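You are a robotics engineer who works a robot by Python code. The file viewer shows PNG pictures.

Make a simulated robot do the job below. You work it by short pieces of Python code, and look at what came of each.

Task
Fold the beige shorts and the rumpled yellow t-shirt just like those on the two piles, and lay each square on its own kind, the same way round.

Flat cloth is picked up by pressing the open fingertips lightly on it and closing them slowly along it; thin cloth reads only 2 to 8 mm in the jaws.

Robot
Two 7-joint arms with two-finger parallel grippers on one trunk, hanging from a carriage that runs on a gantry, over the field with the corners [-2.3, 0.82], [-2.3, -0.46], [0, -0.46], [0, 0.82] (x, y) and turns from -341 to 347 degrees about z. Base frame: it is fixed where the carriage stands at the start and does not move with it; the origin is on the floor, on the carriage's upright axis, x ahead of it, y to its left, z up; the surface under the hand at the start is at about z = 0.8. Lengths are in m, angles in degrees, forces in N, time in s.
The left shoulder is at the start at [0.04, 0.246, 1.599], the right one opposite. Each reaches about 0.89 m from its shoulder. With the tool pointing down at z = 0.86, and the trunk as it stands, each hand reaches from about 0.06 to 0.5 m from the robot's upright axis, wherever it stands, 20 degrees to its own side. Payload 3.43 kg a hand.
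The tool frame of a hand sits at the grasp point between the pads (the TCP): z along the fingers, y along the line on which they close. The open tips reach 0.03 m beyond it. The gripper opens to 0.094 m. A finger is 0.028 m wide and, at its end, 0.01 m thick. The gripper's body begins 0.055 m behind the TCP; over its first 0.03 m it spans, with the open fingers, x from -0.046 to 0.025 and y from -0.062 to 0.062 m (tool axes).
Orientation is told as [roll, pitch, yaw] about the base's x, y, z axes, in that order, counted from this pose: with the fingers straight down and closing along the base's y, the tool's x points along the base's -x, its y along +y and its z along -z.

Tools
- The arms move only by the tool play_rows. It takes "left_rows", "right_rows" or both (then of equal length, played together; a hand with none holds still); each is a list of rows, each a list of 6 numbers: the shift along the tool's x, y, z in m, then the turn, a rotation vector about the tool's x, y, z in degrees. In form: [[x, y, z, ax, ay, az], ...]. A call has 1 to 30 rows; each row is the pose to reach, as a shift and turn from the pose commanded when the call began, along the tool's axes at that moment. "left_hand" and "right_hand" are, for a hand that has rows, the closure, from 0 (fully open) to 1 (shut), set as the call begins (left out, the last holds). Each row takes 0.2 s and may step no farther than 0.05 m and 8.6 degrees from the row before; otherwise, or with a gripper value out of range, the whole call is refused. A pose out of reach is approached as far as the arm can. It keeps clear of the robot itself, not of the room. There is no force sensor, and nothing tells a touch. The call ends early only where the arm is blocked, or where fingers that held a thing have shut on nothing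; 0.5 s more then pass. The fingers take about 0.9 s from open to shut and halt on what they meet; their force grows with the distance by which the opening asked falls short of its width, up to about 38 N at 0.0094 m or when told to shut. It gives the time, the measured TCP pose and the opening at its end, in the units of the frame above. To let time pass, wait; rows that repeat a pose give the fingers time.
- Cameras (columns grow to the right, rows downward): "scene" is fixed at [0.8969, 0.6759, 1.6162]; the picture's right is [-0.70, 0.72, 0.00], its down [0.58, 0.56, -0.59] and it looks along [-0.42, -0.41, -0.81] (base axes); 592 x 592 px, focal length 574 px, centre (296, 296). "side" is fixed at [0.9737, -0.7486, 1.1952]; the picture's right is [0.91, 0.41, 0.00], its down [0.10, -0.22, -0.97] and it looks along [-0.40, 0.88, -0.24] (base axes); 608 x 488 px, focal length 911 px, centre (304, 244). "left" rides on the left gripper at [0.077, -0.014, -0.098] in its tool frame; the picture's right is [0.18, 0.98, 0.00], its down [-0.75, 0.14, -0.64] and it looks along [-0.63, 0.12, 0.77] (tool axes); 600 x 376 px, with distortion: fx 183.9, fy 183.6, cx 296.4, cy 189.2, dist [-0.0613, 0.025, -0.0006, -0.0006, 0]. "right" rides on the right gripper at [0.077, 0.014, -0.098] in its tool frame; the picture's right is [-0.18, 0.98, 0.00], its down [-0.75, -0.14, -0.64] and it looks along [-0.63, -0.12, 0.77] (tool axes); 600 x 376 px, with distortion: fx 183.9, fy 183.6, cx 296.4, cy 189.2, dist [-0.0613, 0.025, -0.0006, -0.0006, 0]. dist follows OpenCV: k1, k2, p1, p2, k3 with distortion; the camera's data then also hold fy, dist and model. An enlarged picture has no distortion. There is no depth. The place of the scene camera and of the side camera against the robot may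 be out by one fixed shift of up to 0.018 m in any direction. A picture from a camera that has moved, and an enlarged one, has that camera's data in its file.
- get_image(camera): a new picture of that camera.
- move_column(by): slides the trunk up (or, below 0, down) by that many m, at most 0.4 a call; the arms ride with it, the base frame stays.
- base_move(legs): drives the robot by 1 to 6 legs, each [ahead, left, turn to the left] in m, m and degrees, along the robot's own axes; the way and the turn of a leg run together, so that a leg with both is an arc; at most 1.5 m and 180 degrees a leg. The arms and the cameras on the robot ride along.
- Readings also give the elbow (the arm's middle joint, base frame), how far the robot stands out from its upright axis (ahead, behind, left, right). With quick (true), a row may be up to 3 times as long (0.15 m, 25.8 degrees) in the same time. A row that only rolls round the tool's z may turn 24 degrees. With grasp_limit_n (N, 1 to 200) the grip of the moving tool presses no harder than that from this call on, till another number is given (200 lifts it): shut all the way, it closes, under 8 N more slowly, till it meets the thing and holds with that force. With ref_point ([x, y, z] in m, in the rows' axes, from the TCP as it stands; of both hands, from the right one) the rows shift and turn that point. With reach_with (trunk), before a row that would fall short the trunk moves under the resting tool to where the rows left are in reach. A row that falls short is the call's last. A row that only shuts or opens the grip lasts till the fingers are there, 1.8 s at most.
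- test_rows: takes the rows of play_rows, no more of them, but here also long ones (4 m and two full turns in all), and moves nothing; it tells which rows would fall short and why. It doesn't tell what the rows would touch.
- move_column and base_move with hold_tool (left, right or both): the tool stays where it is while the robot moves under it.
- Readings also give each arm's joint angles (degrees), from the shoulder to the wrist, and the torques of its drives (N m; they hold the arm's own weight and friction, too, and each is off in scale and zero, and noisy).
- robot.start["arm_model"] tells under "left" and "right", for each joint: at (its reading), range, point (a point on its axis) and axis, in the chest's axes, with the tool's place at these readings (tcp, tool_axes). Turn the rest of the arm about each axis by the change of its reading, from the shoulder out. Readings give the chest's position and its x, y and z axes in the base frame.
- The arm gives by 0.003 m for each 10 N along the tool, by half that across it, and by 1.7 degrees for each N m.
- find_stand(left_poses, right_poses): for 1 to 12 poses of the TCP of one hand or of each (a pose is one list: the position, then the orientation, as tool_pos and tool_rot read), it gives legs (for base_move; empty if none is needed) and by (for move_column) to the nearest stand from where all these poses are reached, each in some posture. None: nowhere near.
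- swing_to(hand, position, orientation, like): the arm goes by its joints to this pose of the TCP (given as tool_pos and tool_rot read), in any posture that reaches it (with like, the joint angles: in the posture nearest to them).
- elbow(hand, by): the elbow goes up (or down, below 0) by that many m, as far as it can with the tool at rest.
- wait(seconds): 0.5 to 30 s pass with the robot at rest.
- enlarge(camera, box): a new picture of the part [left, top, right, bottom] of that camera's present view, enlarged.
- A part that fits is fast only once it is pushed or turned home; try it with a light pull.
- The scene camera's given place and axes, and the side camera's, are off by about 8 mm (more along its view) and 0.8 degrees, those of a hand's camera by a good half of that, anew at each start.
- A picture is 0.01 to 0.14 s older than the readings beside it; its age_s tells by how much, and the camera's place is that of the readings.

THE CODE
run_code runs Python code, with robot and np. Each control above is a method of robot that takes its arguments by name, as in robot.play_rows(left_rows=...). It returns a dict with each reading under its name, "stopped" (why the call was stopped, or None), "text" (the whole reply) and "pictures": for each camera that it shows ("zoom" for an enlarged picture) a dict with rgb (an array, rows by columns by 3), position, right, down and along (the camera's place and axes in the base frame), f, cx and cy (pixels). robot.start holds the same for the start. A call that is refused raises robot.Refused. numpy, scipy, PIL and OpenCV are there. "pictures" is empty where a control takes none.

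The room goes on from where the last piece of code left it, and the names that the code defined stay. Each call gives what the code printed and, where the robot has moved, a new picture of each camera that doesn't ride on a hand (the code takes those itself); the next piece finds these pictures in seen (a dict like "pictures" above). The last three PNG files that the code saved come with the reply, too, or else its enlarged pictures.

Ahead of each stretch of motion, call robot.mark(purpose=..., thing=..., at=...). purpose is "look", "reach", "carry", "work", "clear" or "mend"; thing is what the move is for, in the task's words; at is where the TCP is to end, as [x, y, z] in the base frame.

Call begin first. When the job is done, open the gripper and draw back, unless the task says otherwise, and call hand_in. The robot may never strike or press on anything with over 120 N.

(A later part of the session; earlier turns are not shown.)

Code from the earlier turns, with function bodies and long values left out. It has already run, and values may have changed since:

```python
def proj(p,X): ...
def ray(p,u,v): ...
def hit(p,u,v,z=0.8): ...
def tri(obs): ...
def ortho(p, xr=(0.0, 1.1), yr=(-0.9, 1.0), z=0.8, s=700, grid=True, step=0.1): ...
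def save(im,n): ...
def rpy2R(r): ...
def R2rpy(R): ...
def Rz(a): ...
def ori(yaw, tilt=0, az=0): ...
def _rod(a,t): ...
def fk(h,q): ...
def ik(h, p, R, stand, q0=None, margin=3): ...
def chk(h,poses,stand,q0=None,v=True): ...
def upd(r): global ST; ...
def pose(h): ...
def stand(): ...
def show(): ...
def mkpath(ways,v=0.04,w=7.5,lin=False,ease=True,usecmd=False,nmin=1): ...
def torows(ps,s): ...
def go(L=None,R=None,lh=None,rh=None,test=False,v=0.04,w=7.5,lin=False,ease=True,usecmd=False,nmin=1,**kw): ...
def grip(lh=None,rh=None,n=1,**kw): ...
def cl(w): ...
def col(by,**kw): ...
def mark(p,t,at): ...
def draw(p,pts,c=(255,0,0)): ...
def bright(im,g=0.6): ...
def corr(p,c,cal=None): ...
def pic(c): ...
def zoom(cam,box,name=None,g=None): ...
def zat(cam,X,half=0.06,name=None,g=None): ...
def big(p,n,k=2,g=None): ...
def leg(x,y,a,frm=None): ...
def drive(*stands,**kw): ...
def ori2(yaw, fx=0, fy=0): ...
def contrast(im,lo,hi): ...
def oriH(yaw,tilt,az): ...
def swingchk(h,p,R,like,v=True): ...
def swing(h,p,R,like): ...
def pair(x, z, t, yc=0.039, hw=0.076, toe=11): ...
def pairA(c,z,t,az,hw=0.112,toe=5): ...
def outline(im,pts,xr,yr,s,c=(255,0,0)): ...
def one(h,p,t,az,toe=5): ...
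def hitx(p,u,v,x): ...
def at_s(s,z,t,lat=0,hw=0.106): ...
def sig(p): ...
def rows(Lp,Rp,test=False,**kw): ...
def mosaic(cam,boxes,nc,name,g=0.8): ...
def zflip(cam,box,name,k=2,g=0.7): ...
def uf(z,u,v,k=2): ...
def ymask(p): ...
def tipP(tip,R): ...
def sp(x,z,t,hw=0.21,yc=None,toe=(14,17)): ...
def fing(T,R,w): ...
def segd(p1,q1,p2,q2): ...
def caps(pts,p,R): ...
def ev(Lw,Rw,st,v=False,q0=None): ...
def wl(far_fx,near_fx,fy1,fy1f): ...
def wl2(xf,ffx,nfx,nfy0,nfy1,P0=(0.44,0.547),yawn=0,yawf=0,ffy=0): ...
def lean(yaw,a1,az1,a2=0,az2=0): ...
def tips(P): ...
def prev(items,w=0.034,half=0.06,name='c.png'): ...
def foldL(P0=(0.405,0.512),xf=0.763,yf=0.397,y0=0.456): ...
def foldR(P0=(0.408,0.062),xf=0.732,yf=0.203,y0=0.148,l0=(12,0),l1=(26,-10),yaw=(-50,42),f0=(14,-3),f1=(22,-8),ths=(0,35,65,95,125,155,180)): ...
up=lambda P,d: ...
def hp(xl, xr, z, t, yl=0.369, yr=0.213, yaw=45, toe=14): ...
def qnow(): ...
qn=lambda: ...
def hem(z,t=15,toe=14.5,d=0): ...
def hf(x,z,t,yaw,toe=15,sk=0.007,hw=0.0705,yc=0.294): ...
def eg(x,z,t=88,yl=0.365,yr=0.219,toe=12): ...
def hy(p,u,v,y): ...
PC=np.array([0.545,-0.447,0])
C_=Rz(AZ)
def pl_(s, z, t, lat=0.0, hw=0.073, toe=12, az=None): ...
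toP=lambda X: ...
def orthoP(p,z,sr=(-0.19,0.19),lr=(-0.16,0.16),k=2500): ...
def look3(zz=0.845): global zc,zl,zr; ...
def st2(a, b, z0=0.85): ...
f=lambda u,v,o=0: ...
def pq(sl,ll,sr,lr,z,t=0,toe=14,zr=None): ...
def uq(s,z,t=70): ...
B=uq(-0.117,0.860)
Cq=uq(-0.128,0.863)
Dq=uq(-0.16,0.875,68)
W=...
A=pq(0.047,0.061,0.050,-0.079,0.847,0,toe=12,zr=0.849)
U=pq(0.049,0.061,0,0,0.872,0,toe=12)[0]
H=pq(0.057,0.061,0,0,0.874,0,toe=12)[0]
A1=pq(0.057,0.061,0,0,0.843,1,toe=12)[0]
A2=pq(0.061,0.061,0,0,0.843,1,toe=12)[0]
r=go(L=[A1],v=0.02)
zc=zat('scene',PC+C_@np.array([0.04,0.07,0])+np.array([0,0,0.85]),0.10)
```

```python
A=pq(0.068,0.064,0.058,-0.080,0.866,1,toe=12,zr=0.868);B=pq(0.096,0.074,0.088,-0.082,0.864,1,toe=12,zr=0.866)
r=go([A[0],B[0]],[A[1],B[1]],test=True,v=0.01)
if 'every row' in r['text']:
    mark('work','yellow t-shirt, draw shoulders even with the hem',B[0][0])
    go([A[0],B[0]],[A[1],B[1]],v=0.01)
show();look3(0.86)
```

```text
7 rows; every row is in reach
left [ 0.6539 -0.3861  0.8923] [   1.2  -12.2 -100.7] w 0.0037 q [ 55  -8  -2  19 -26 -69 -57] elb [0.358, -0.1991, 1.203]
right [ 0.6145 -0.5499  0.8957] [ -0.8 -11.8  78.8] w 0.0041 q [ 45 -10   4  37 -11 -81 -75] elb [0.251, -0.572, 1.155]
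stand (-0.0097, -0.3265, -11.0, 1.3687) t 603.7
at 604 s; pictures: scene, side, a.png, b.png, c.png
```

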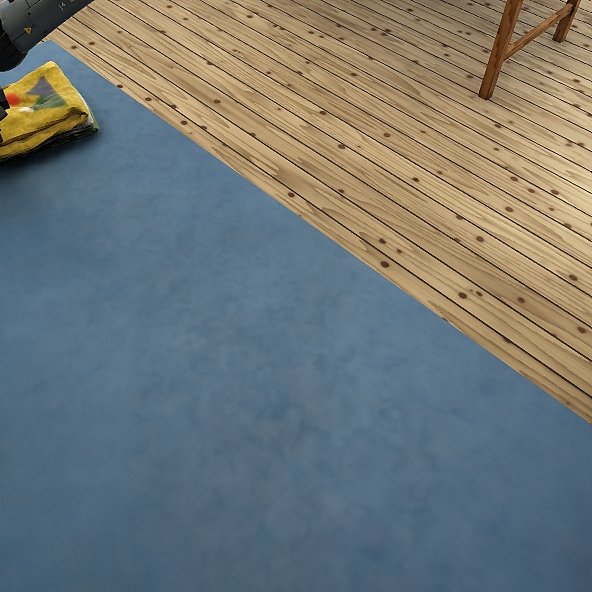

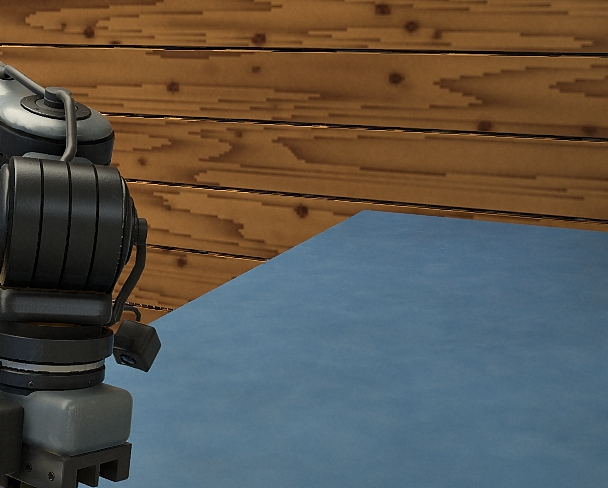

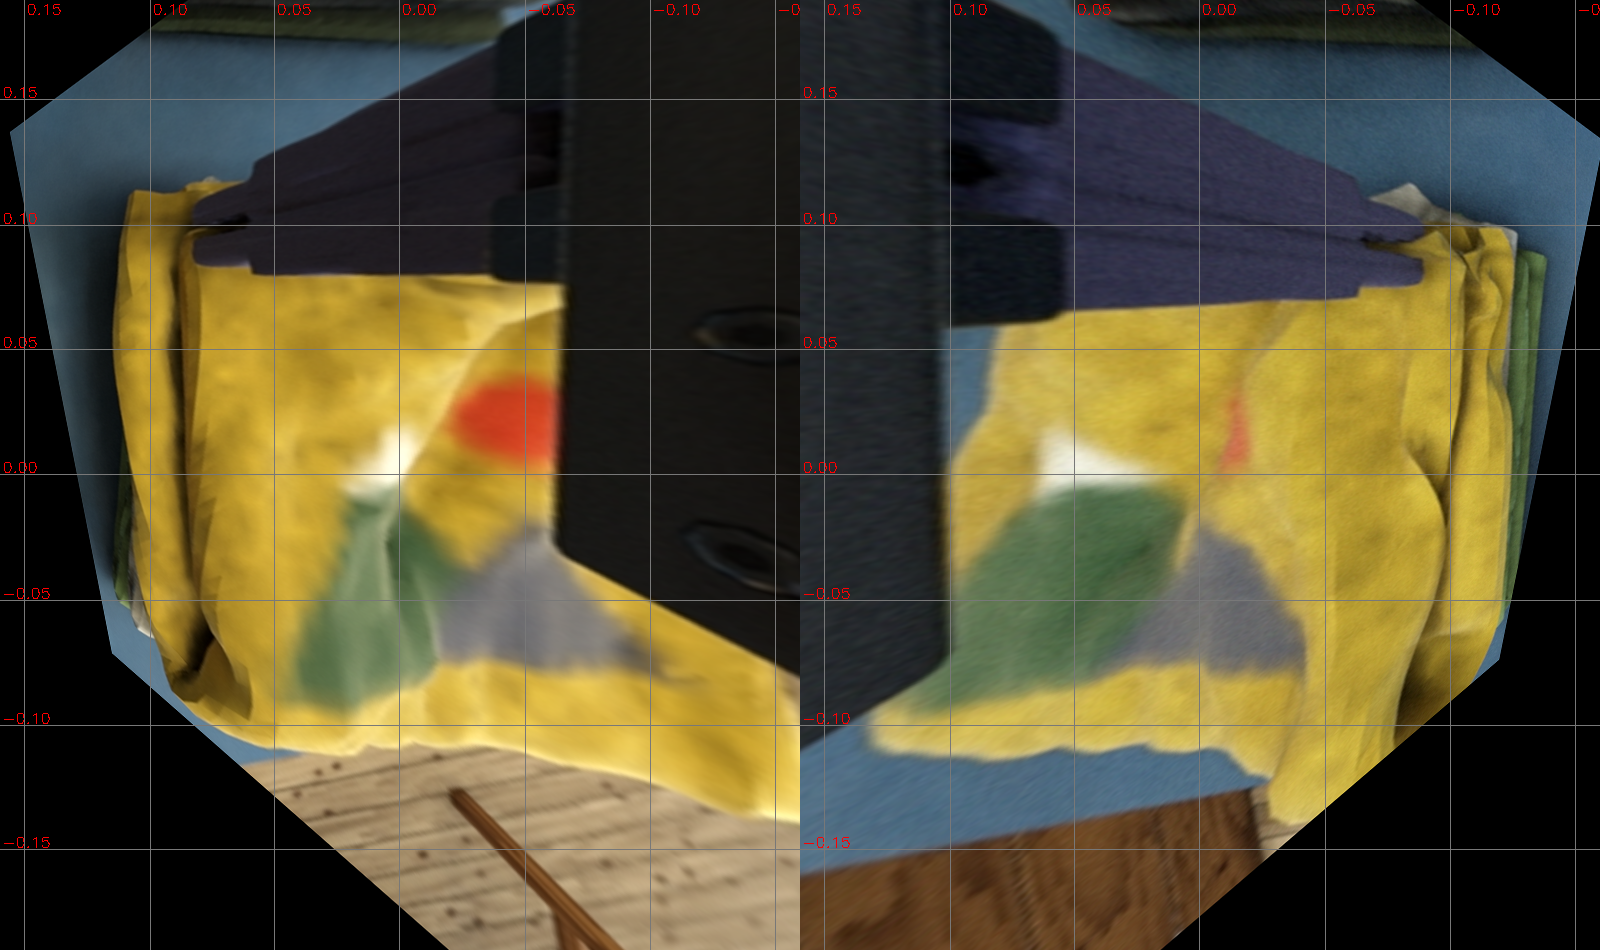

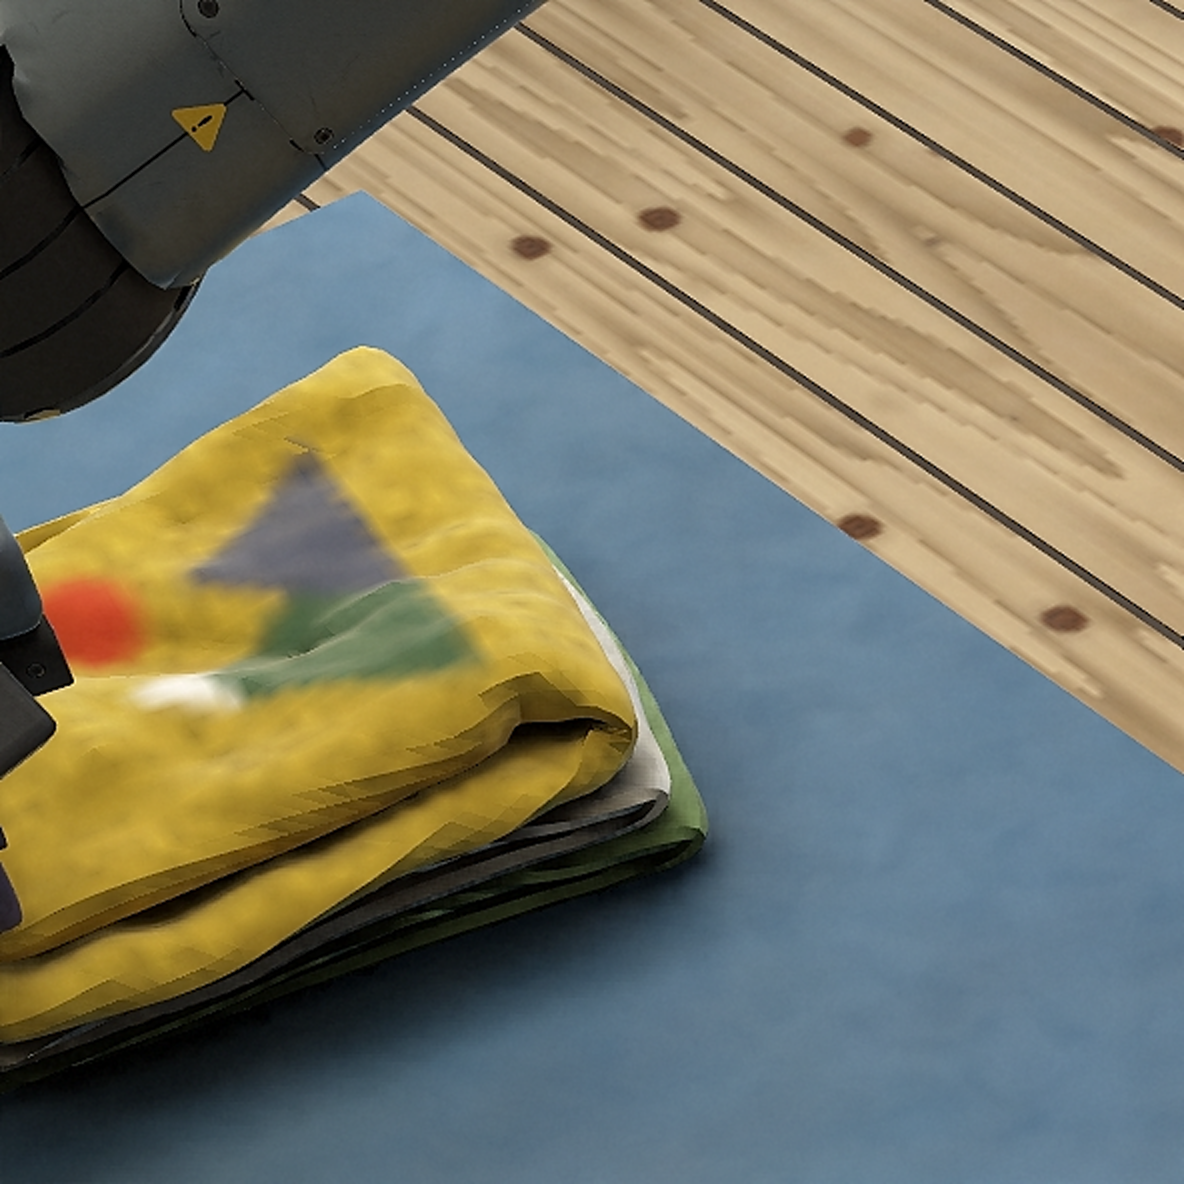

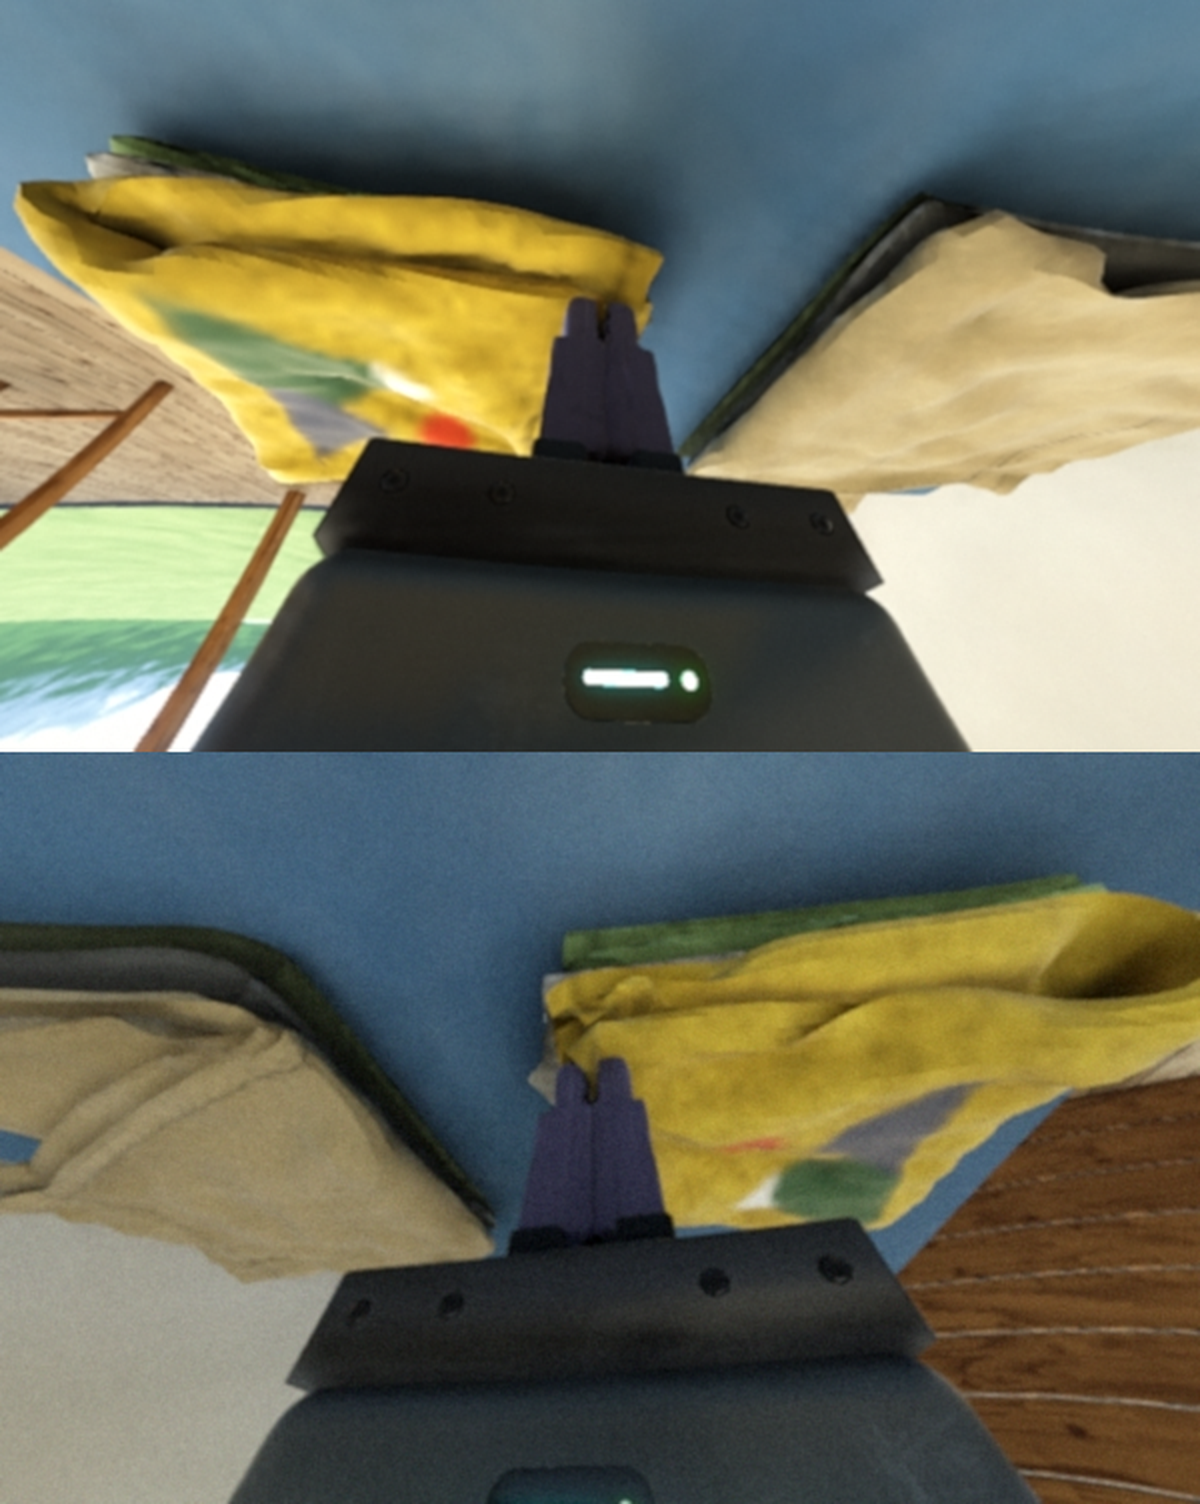

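```python
A=pq(0.094,0.074,0.087,-0.083,0.857,3,toe=12,zr=0.859);B=pq(0.106,0.074,0.099,-0.083,0.859,6,toe=12,zr=0.861)
W=[pq(0.116,0.076,0.110,-0.085,0.875,9,toe=12),pq(0.10,0.10,0.095,-0.105,0.93,17,toe=7),pq(0.05,0.135,0.05,-0.14,0.99,32,toe=4)]
r=go([p[0] for p in [A,B]+W],[p[1] for p in [A,B]+W],test=True,v=0.025,w=5)
if 'every row' in r['text']:
    go([A[0]],[A[1]],v=0.01)
    mark('clear','yellow t-shirt',W[-1][0][0])
    go([B[0]],[B[1]],lh=cl(0.036),rh=cl(0.036),nmin=4,ease=False)
    r=go([p[0] for p in W],[p[1] for p in W],v=0.025,w=5)
show();look3(0.86)
```

```text
9 rows; every row is in reach
left [ 0.6042 -0.3197  1.0162] [  32.4   -3.1 -103. ] w 0.0359 q [ 22   5 -14  96 -40 -81 -36] elb [0.235, -0.101, 1.066]
right [ 0.5523 -0.5929  1.0157] [-31.9  -3.1  81.2] w 0.0359 q [ 17   0  -9  98 -14 -83 -68] elb [0.113, -0.597, 1.054]
stand (-0.0097, -0.3265, -11.0, 1.3687) t 608.0
at 608 s; pictures: scene, side, a.png, b.png, c.png
```

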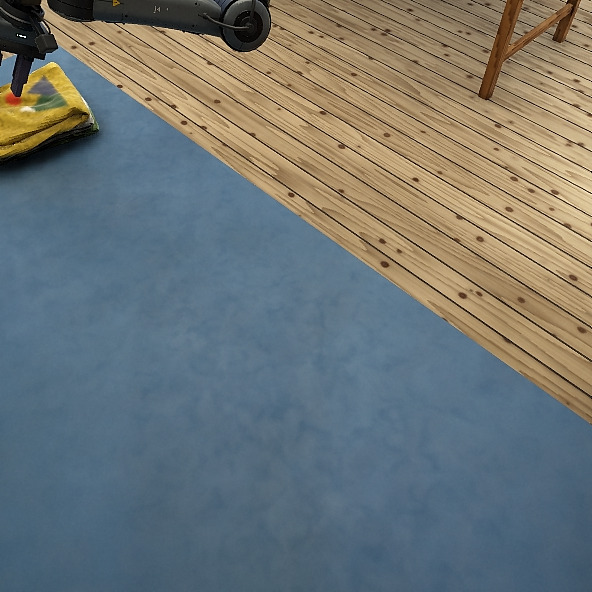

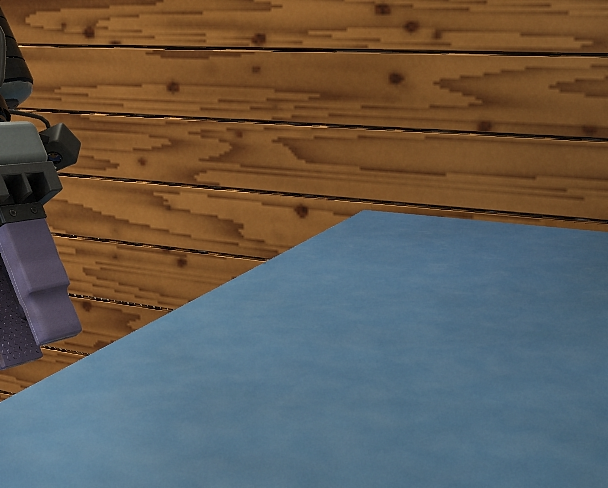

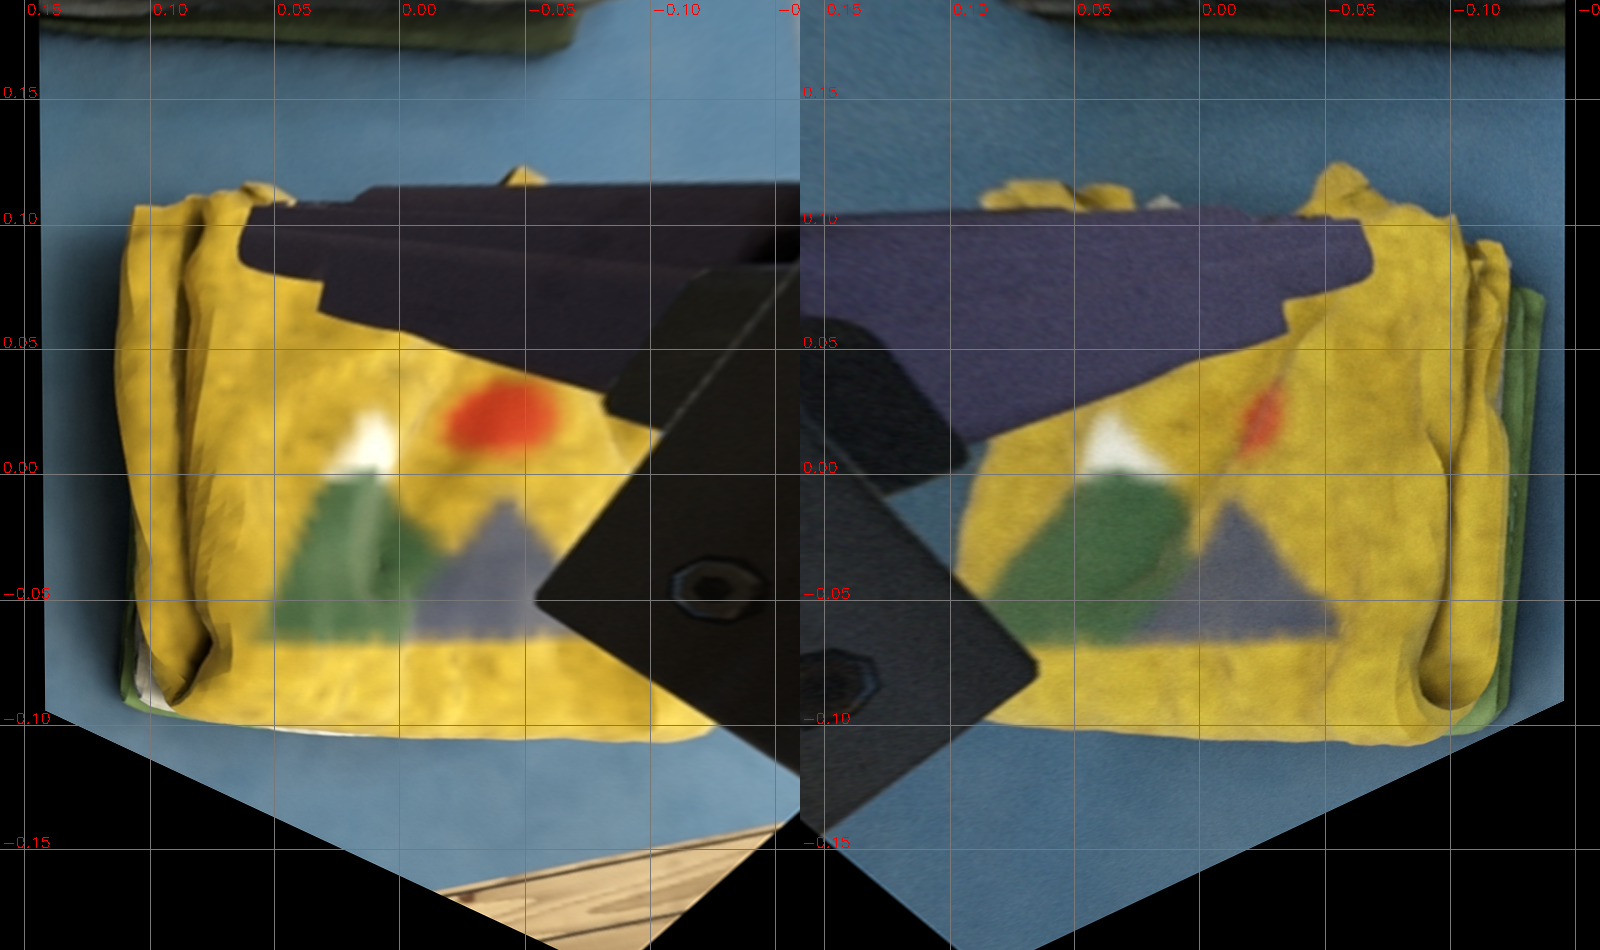

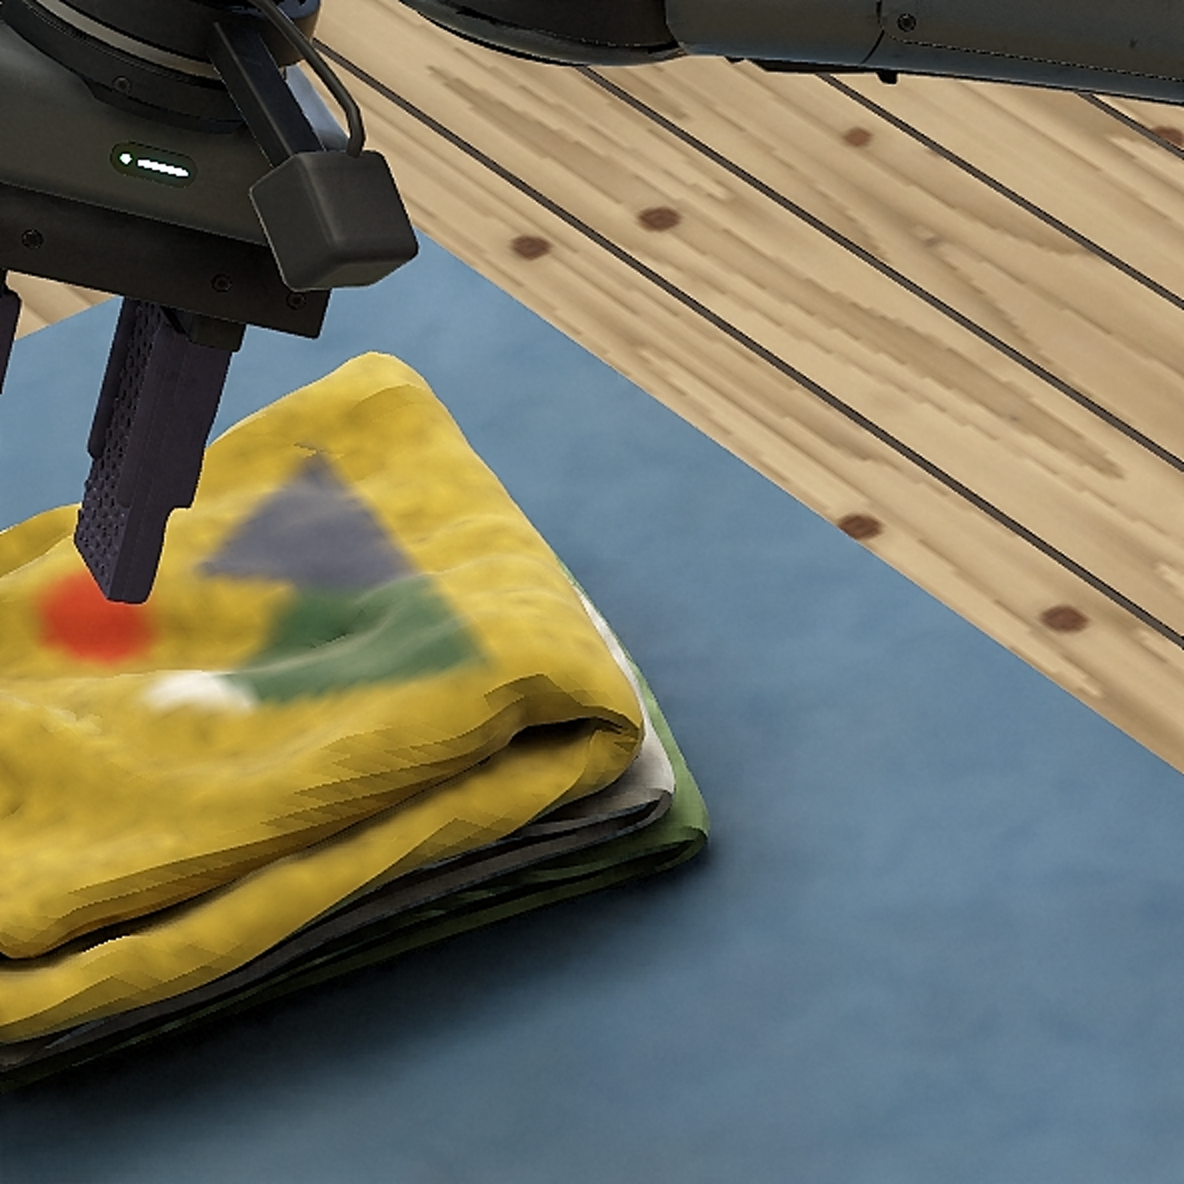

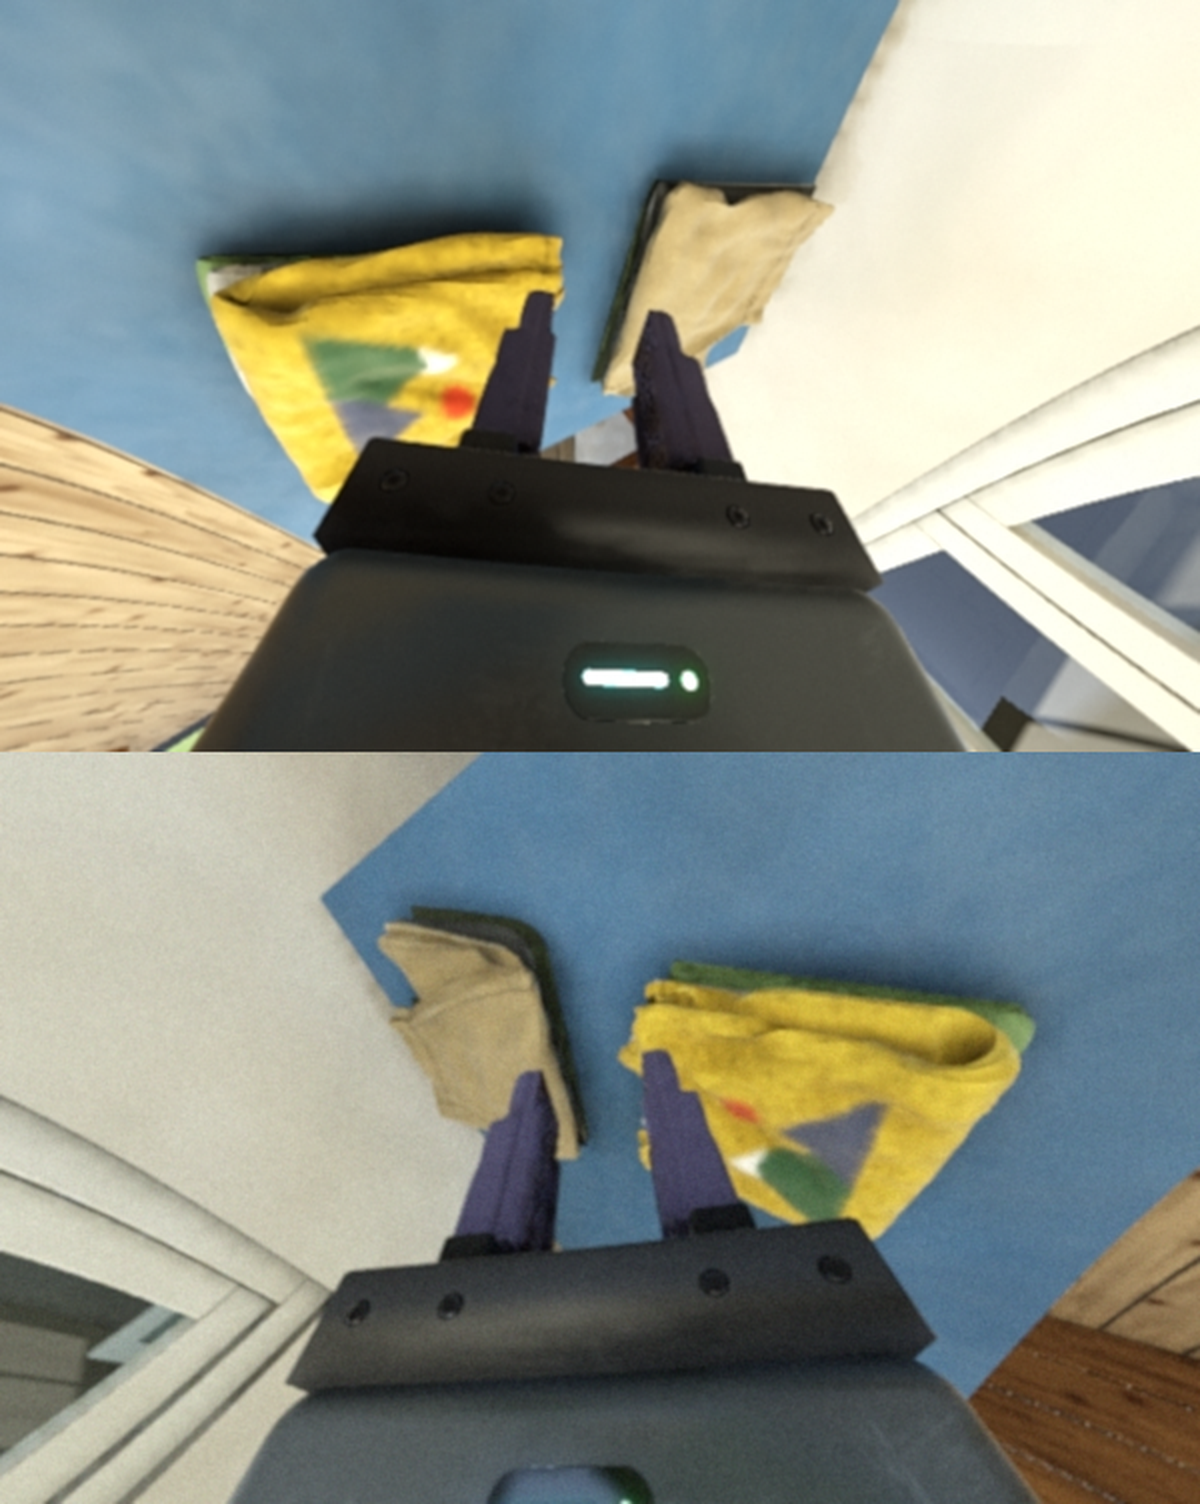

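```python
W=[pq(0.05,0.14,0.05,-0.145,1.045,42,toe=4)]
r=go([W[0][0]],[W[0][1]],test=True,v=0.025,w=4)
if 'every row' in r['text']:
    mark('clear','yellow t-shirt',W[0][0][0]+C_@np.array([-0.15,0,0]))
    r=go([W[0][0]],[W[0][1]],lh=0,rh=0,v=0.025,w=4)
    r=upd(robot.base_move(legs=[[-0.15,0,0]]))
show();look3(0.86)
```

```text
4 rows; every row is in reach
left [ 0.4552 -0.2842  1.0668] [  41.8   -3.2 -103.7] w 0.094 q [ 21  10 -17 105 -38 -78 -33] elb [0.089, -0.042, 1.067]
right [ 0.3997 -0.568   1.0667] [-42.1  -2.9  81.8] w 0.0936 q [ 14   3 -12 108  -8 -79 -70] elb [-0.051, -0.583, 1.049]
stand (-0.1523, -0.2984, -10.9, 1.3692) t 611.1
at 611 s; pictures: scene, side, a.png, b.png, c.png
```

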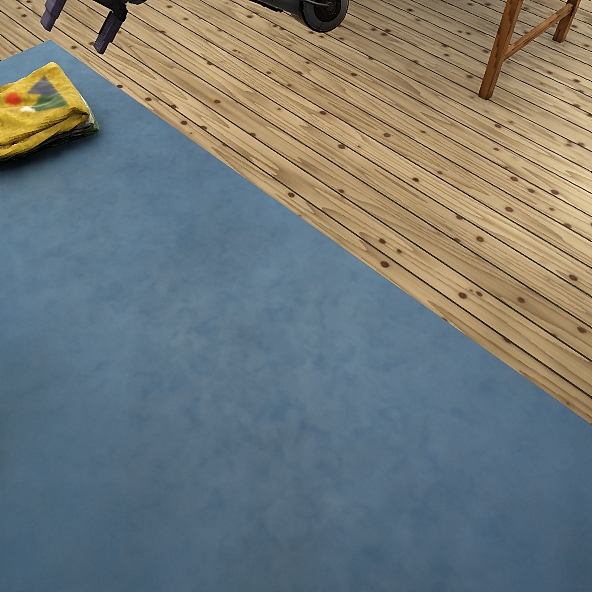

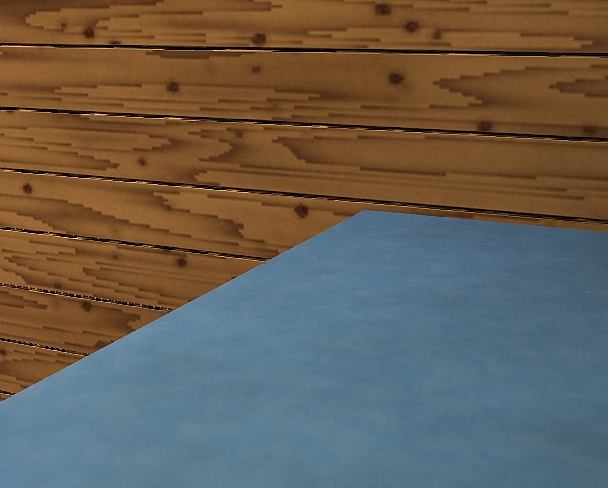

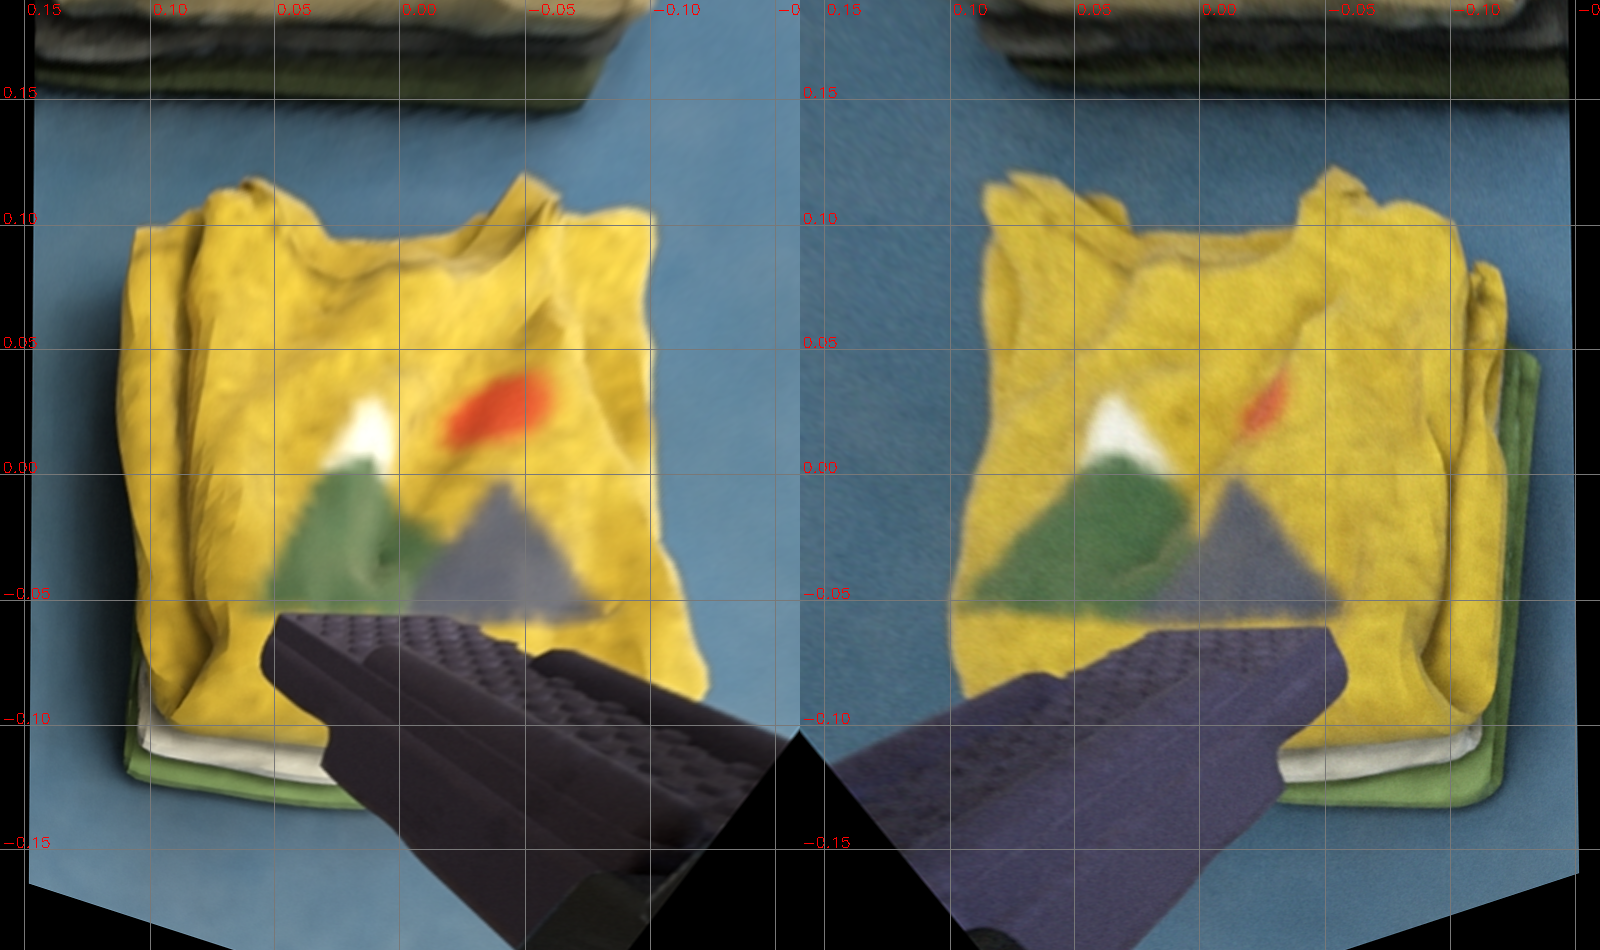

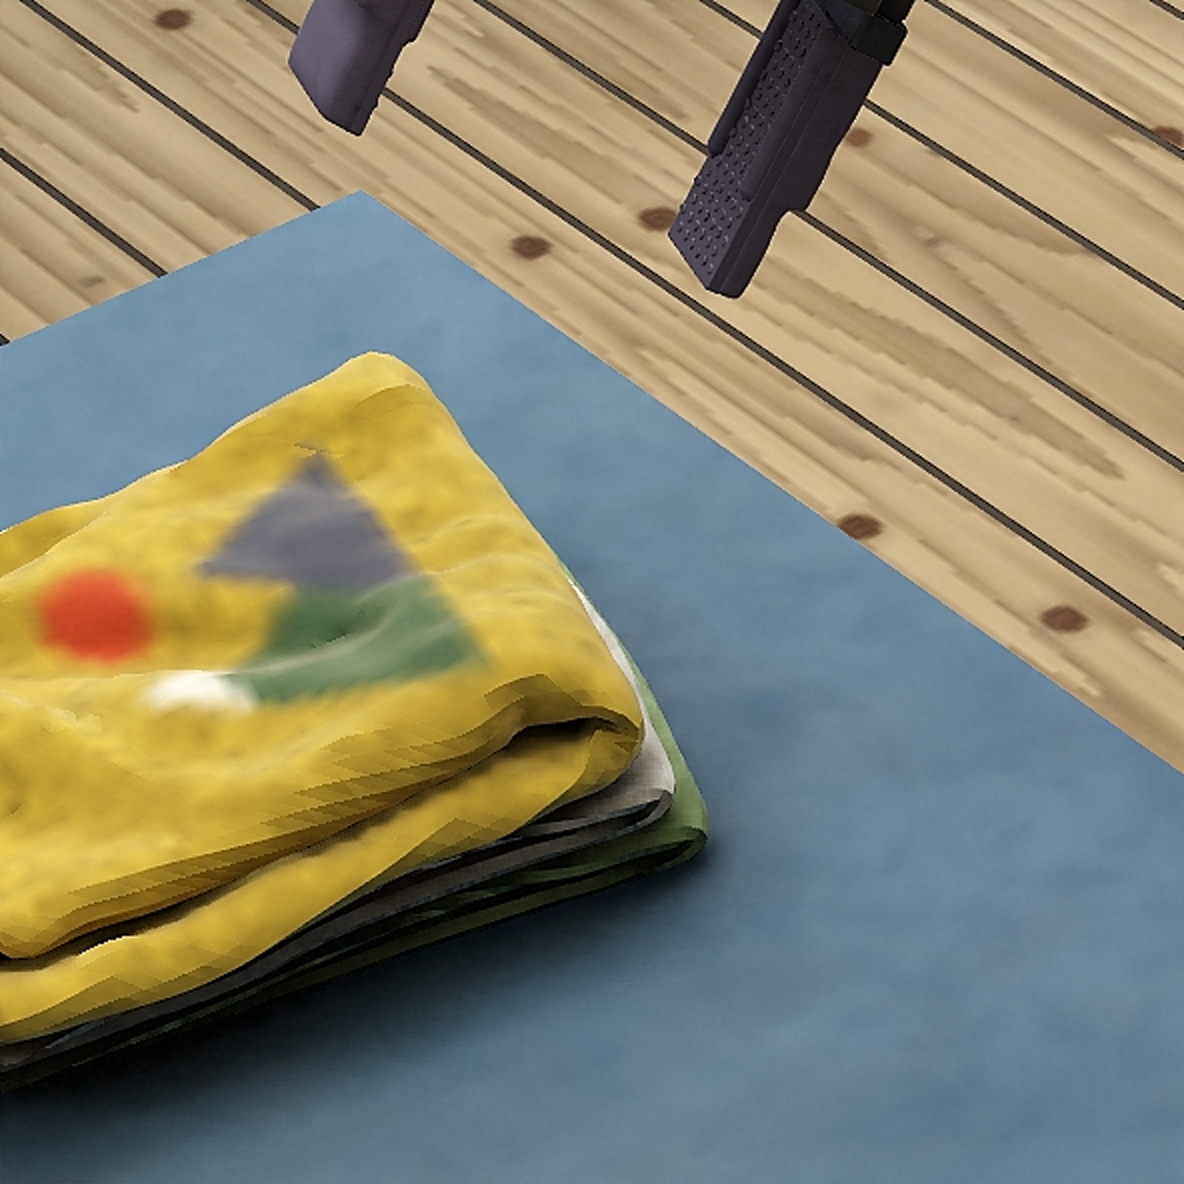

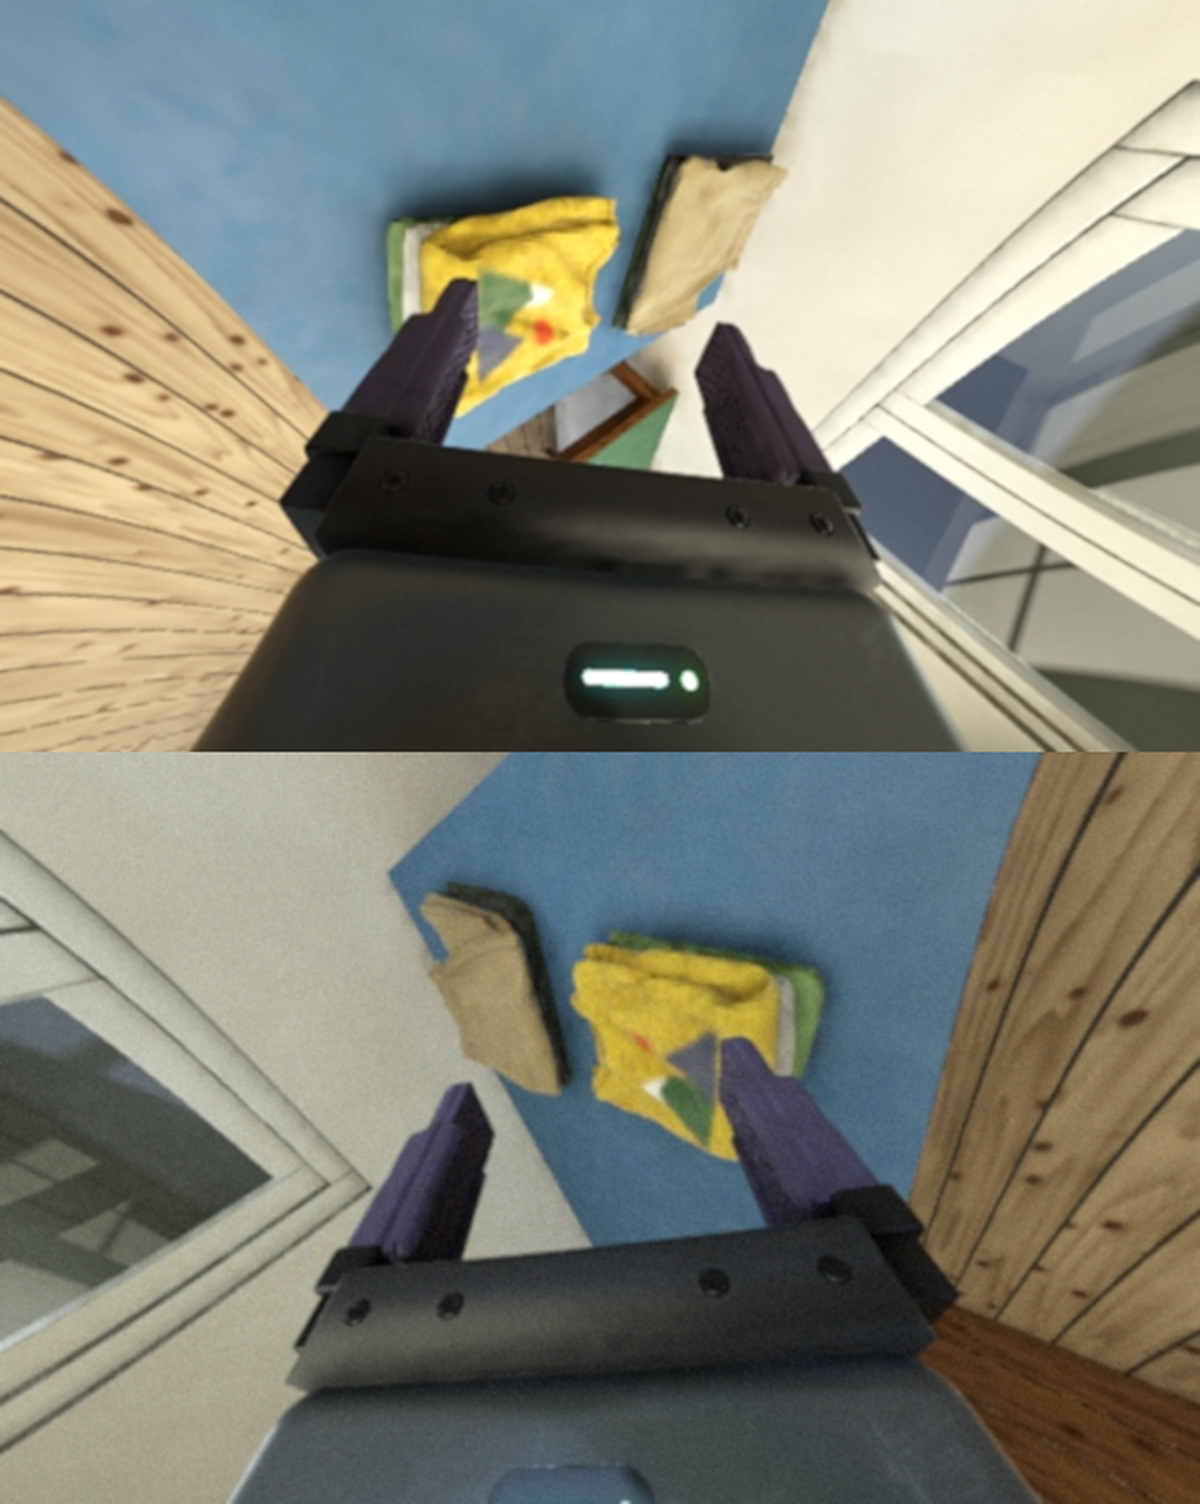

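```python
from PIL import Image
import numpy as np
ims={}
for c in ["scene","side","left","right"]:
    r=robot.get_image(camera=c)
    ims[c]=r["pictures"][c]["rgb"]
print(r["text"][:1500])
Image.fromarray(np.asarray(ims["scene"]).astype(np.uint8)).resize((1184,1184),Image.LANCZOS).save("final_scene.png")
Image.fromarray(np.asarray(ims["side"]).astype(np.uint8)).save("final_side.png")
Image.fromarray(np.vstack([np.asarray(ims["left"]),np.asarray(ims["right"])]).astype(np.uint8)).resize((1200,1504),Image.LANCZOS).save("final_hands.png")
```

```text
taken
at 611 s; pictures: final_scene.png, final_side.png, final_hands.png
```

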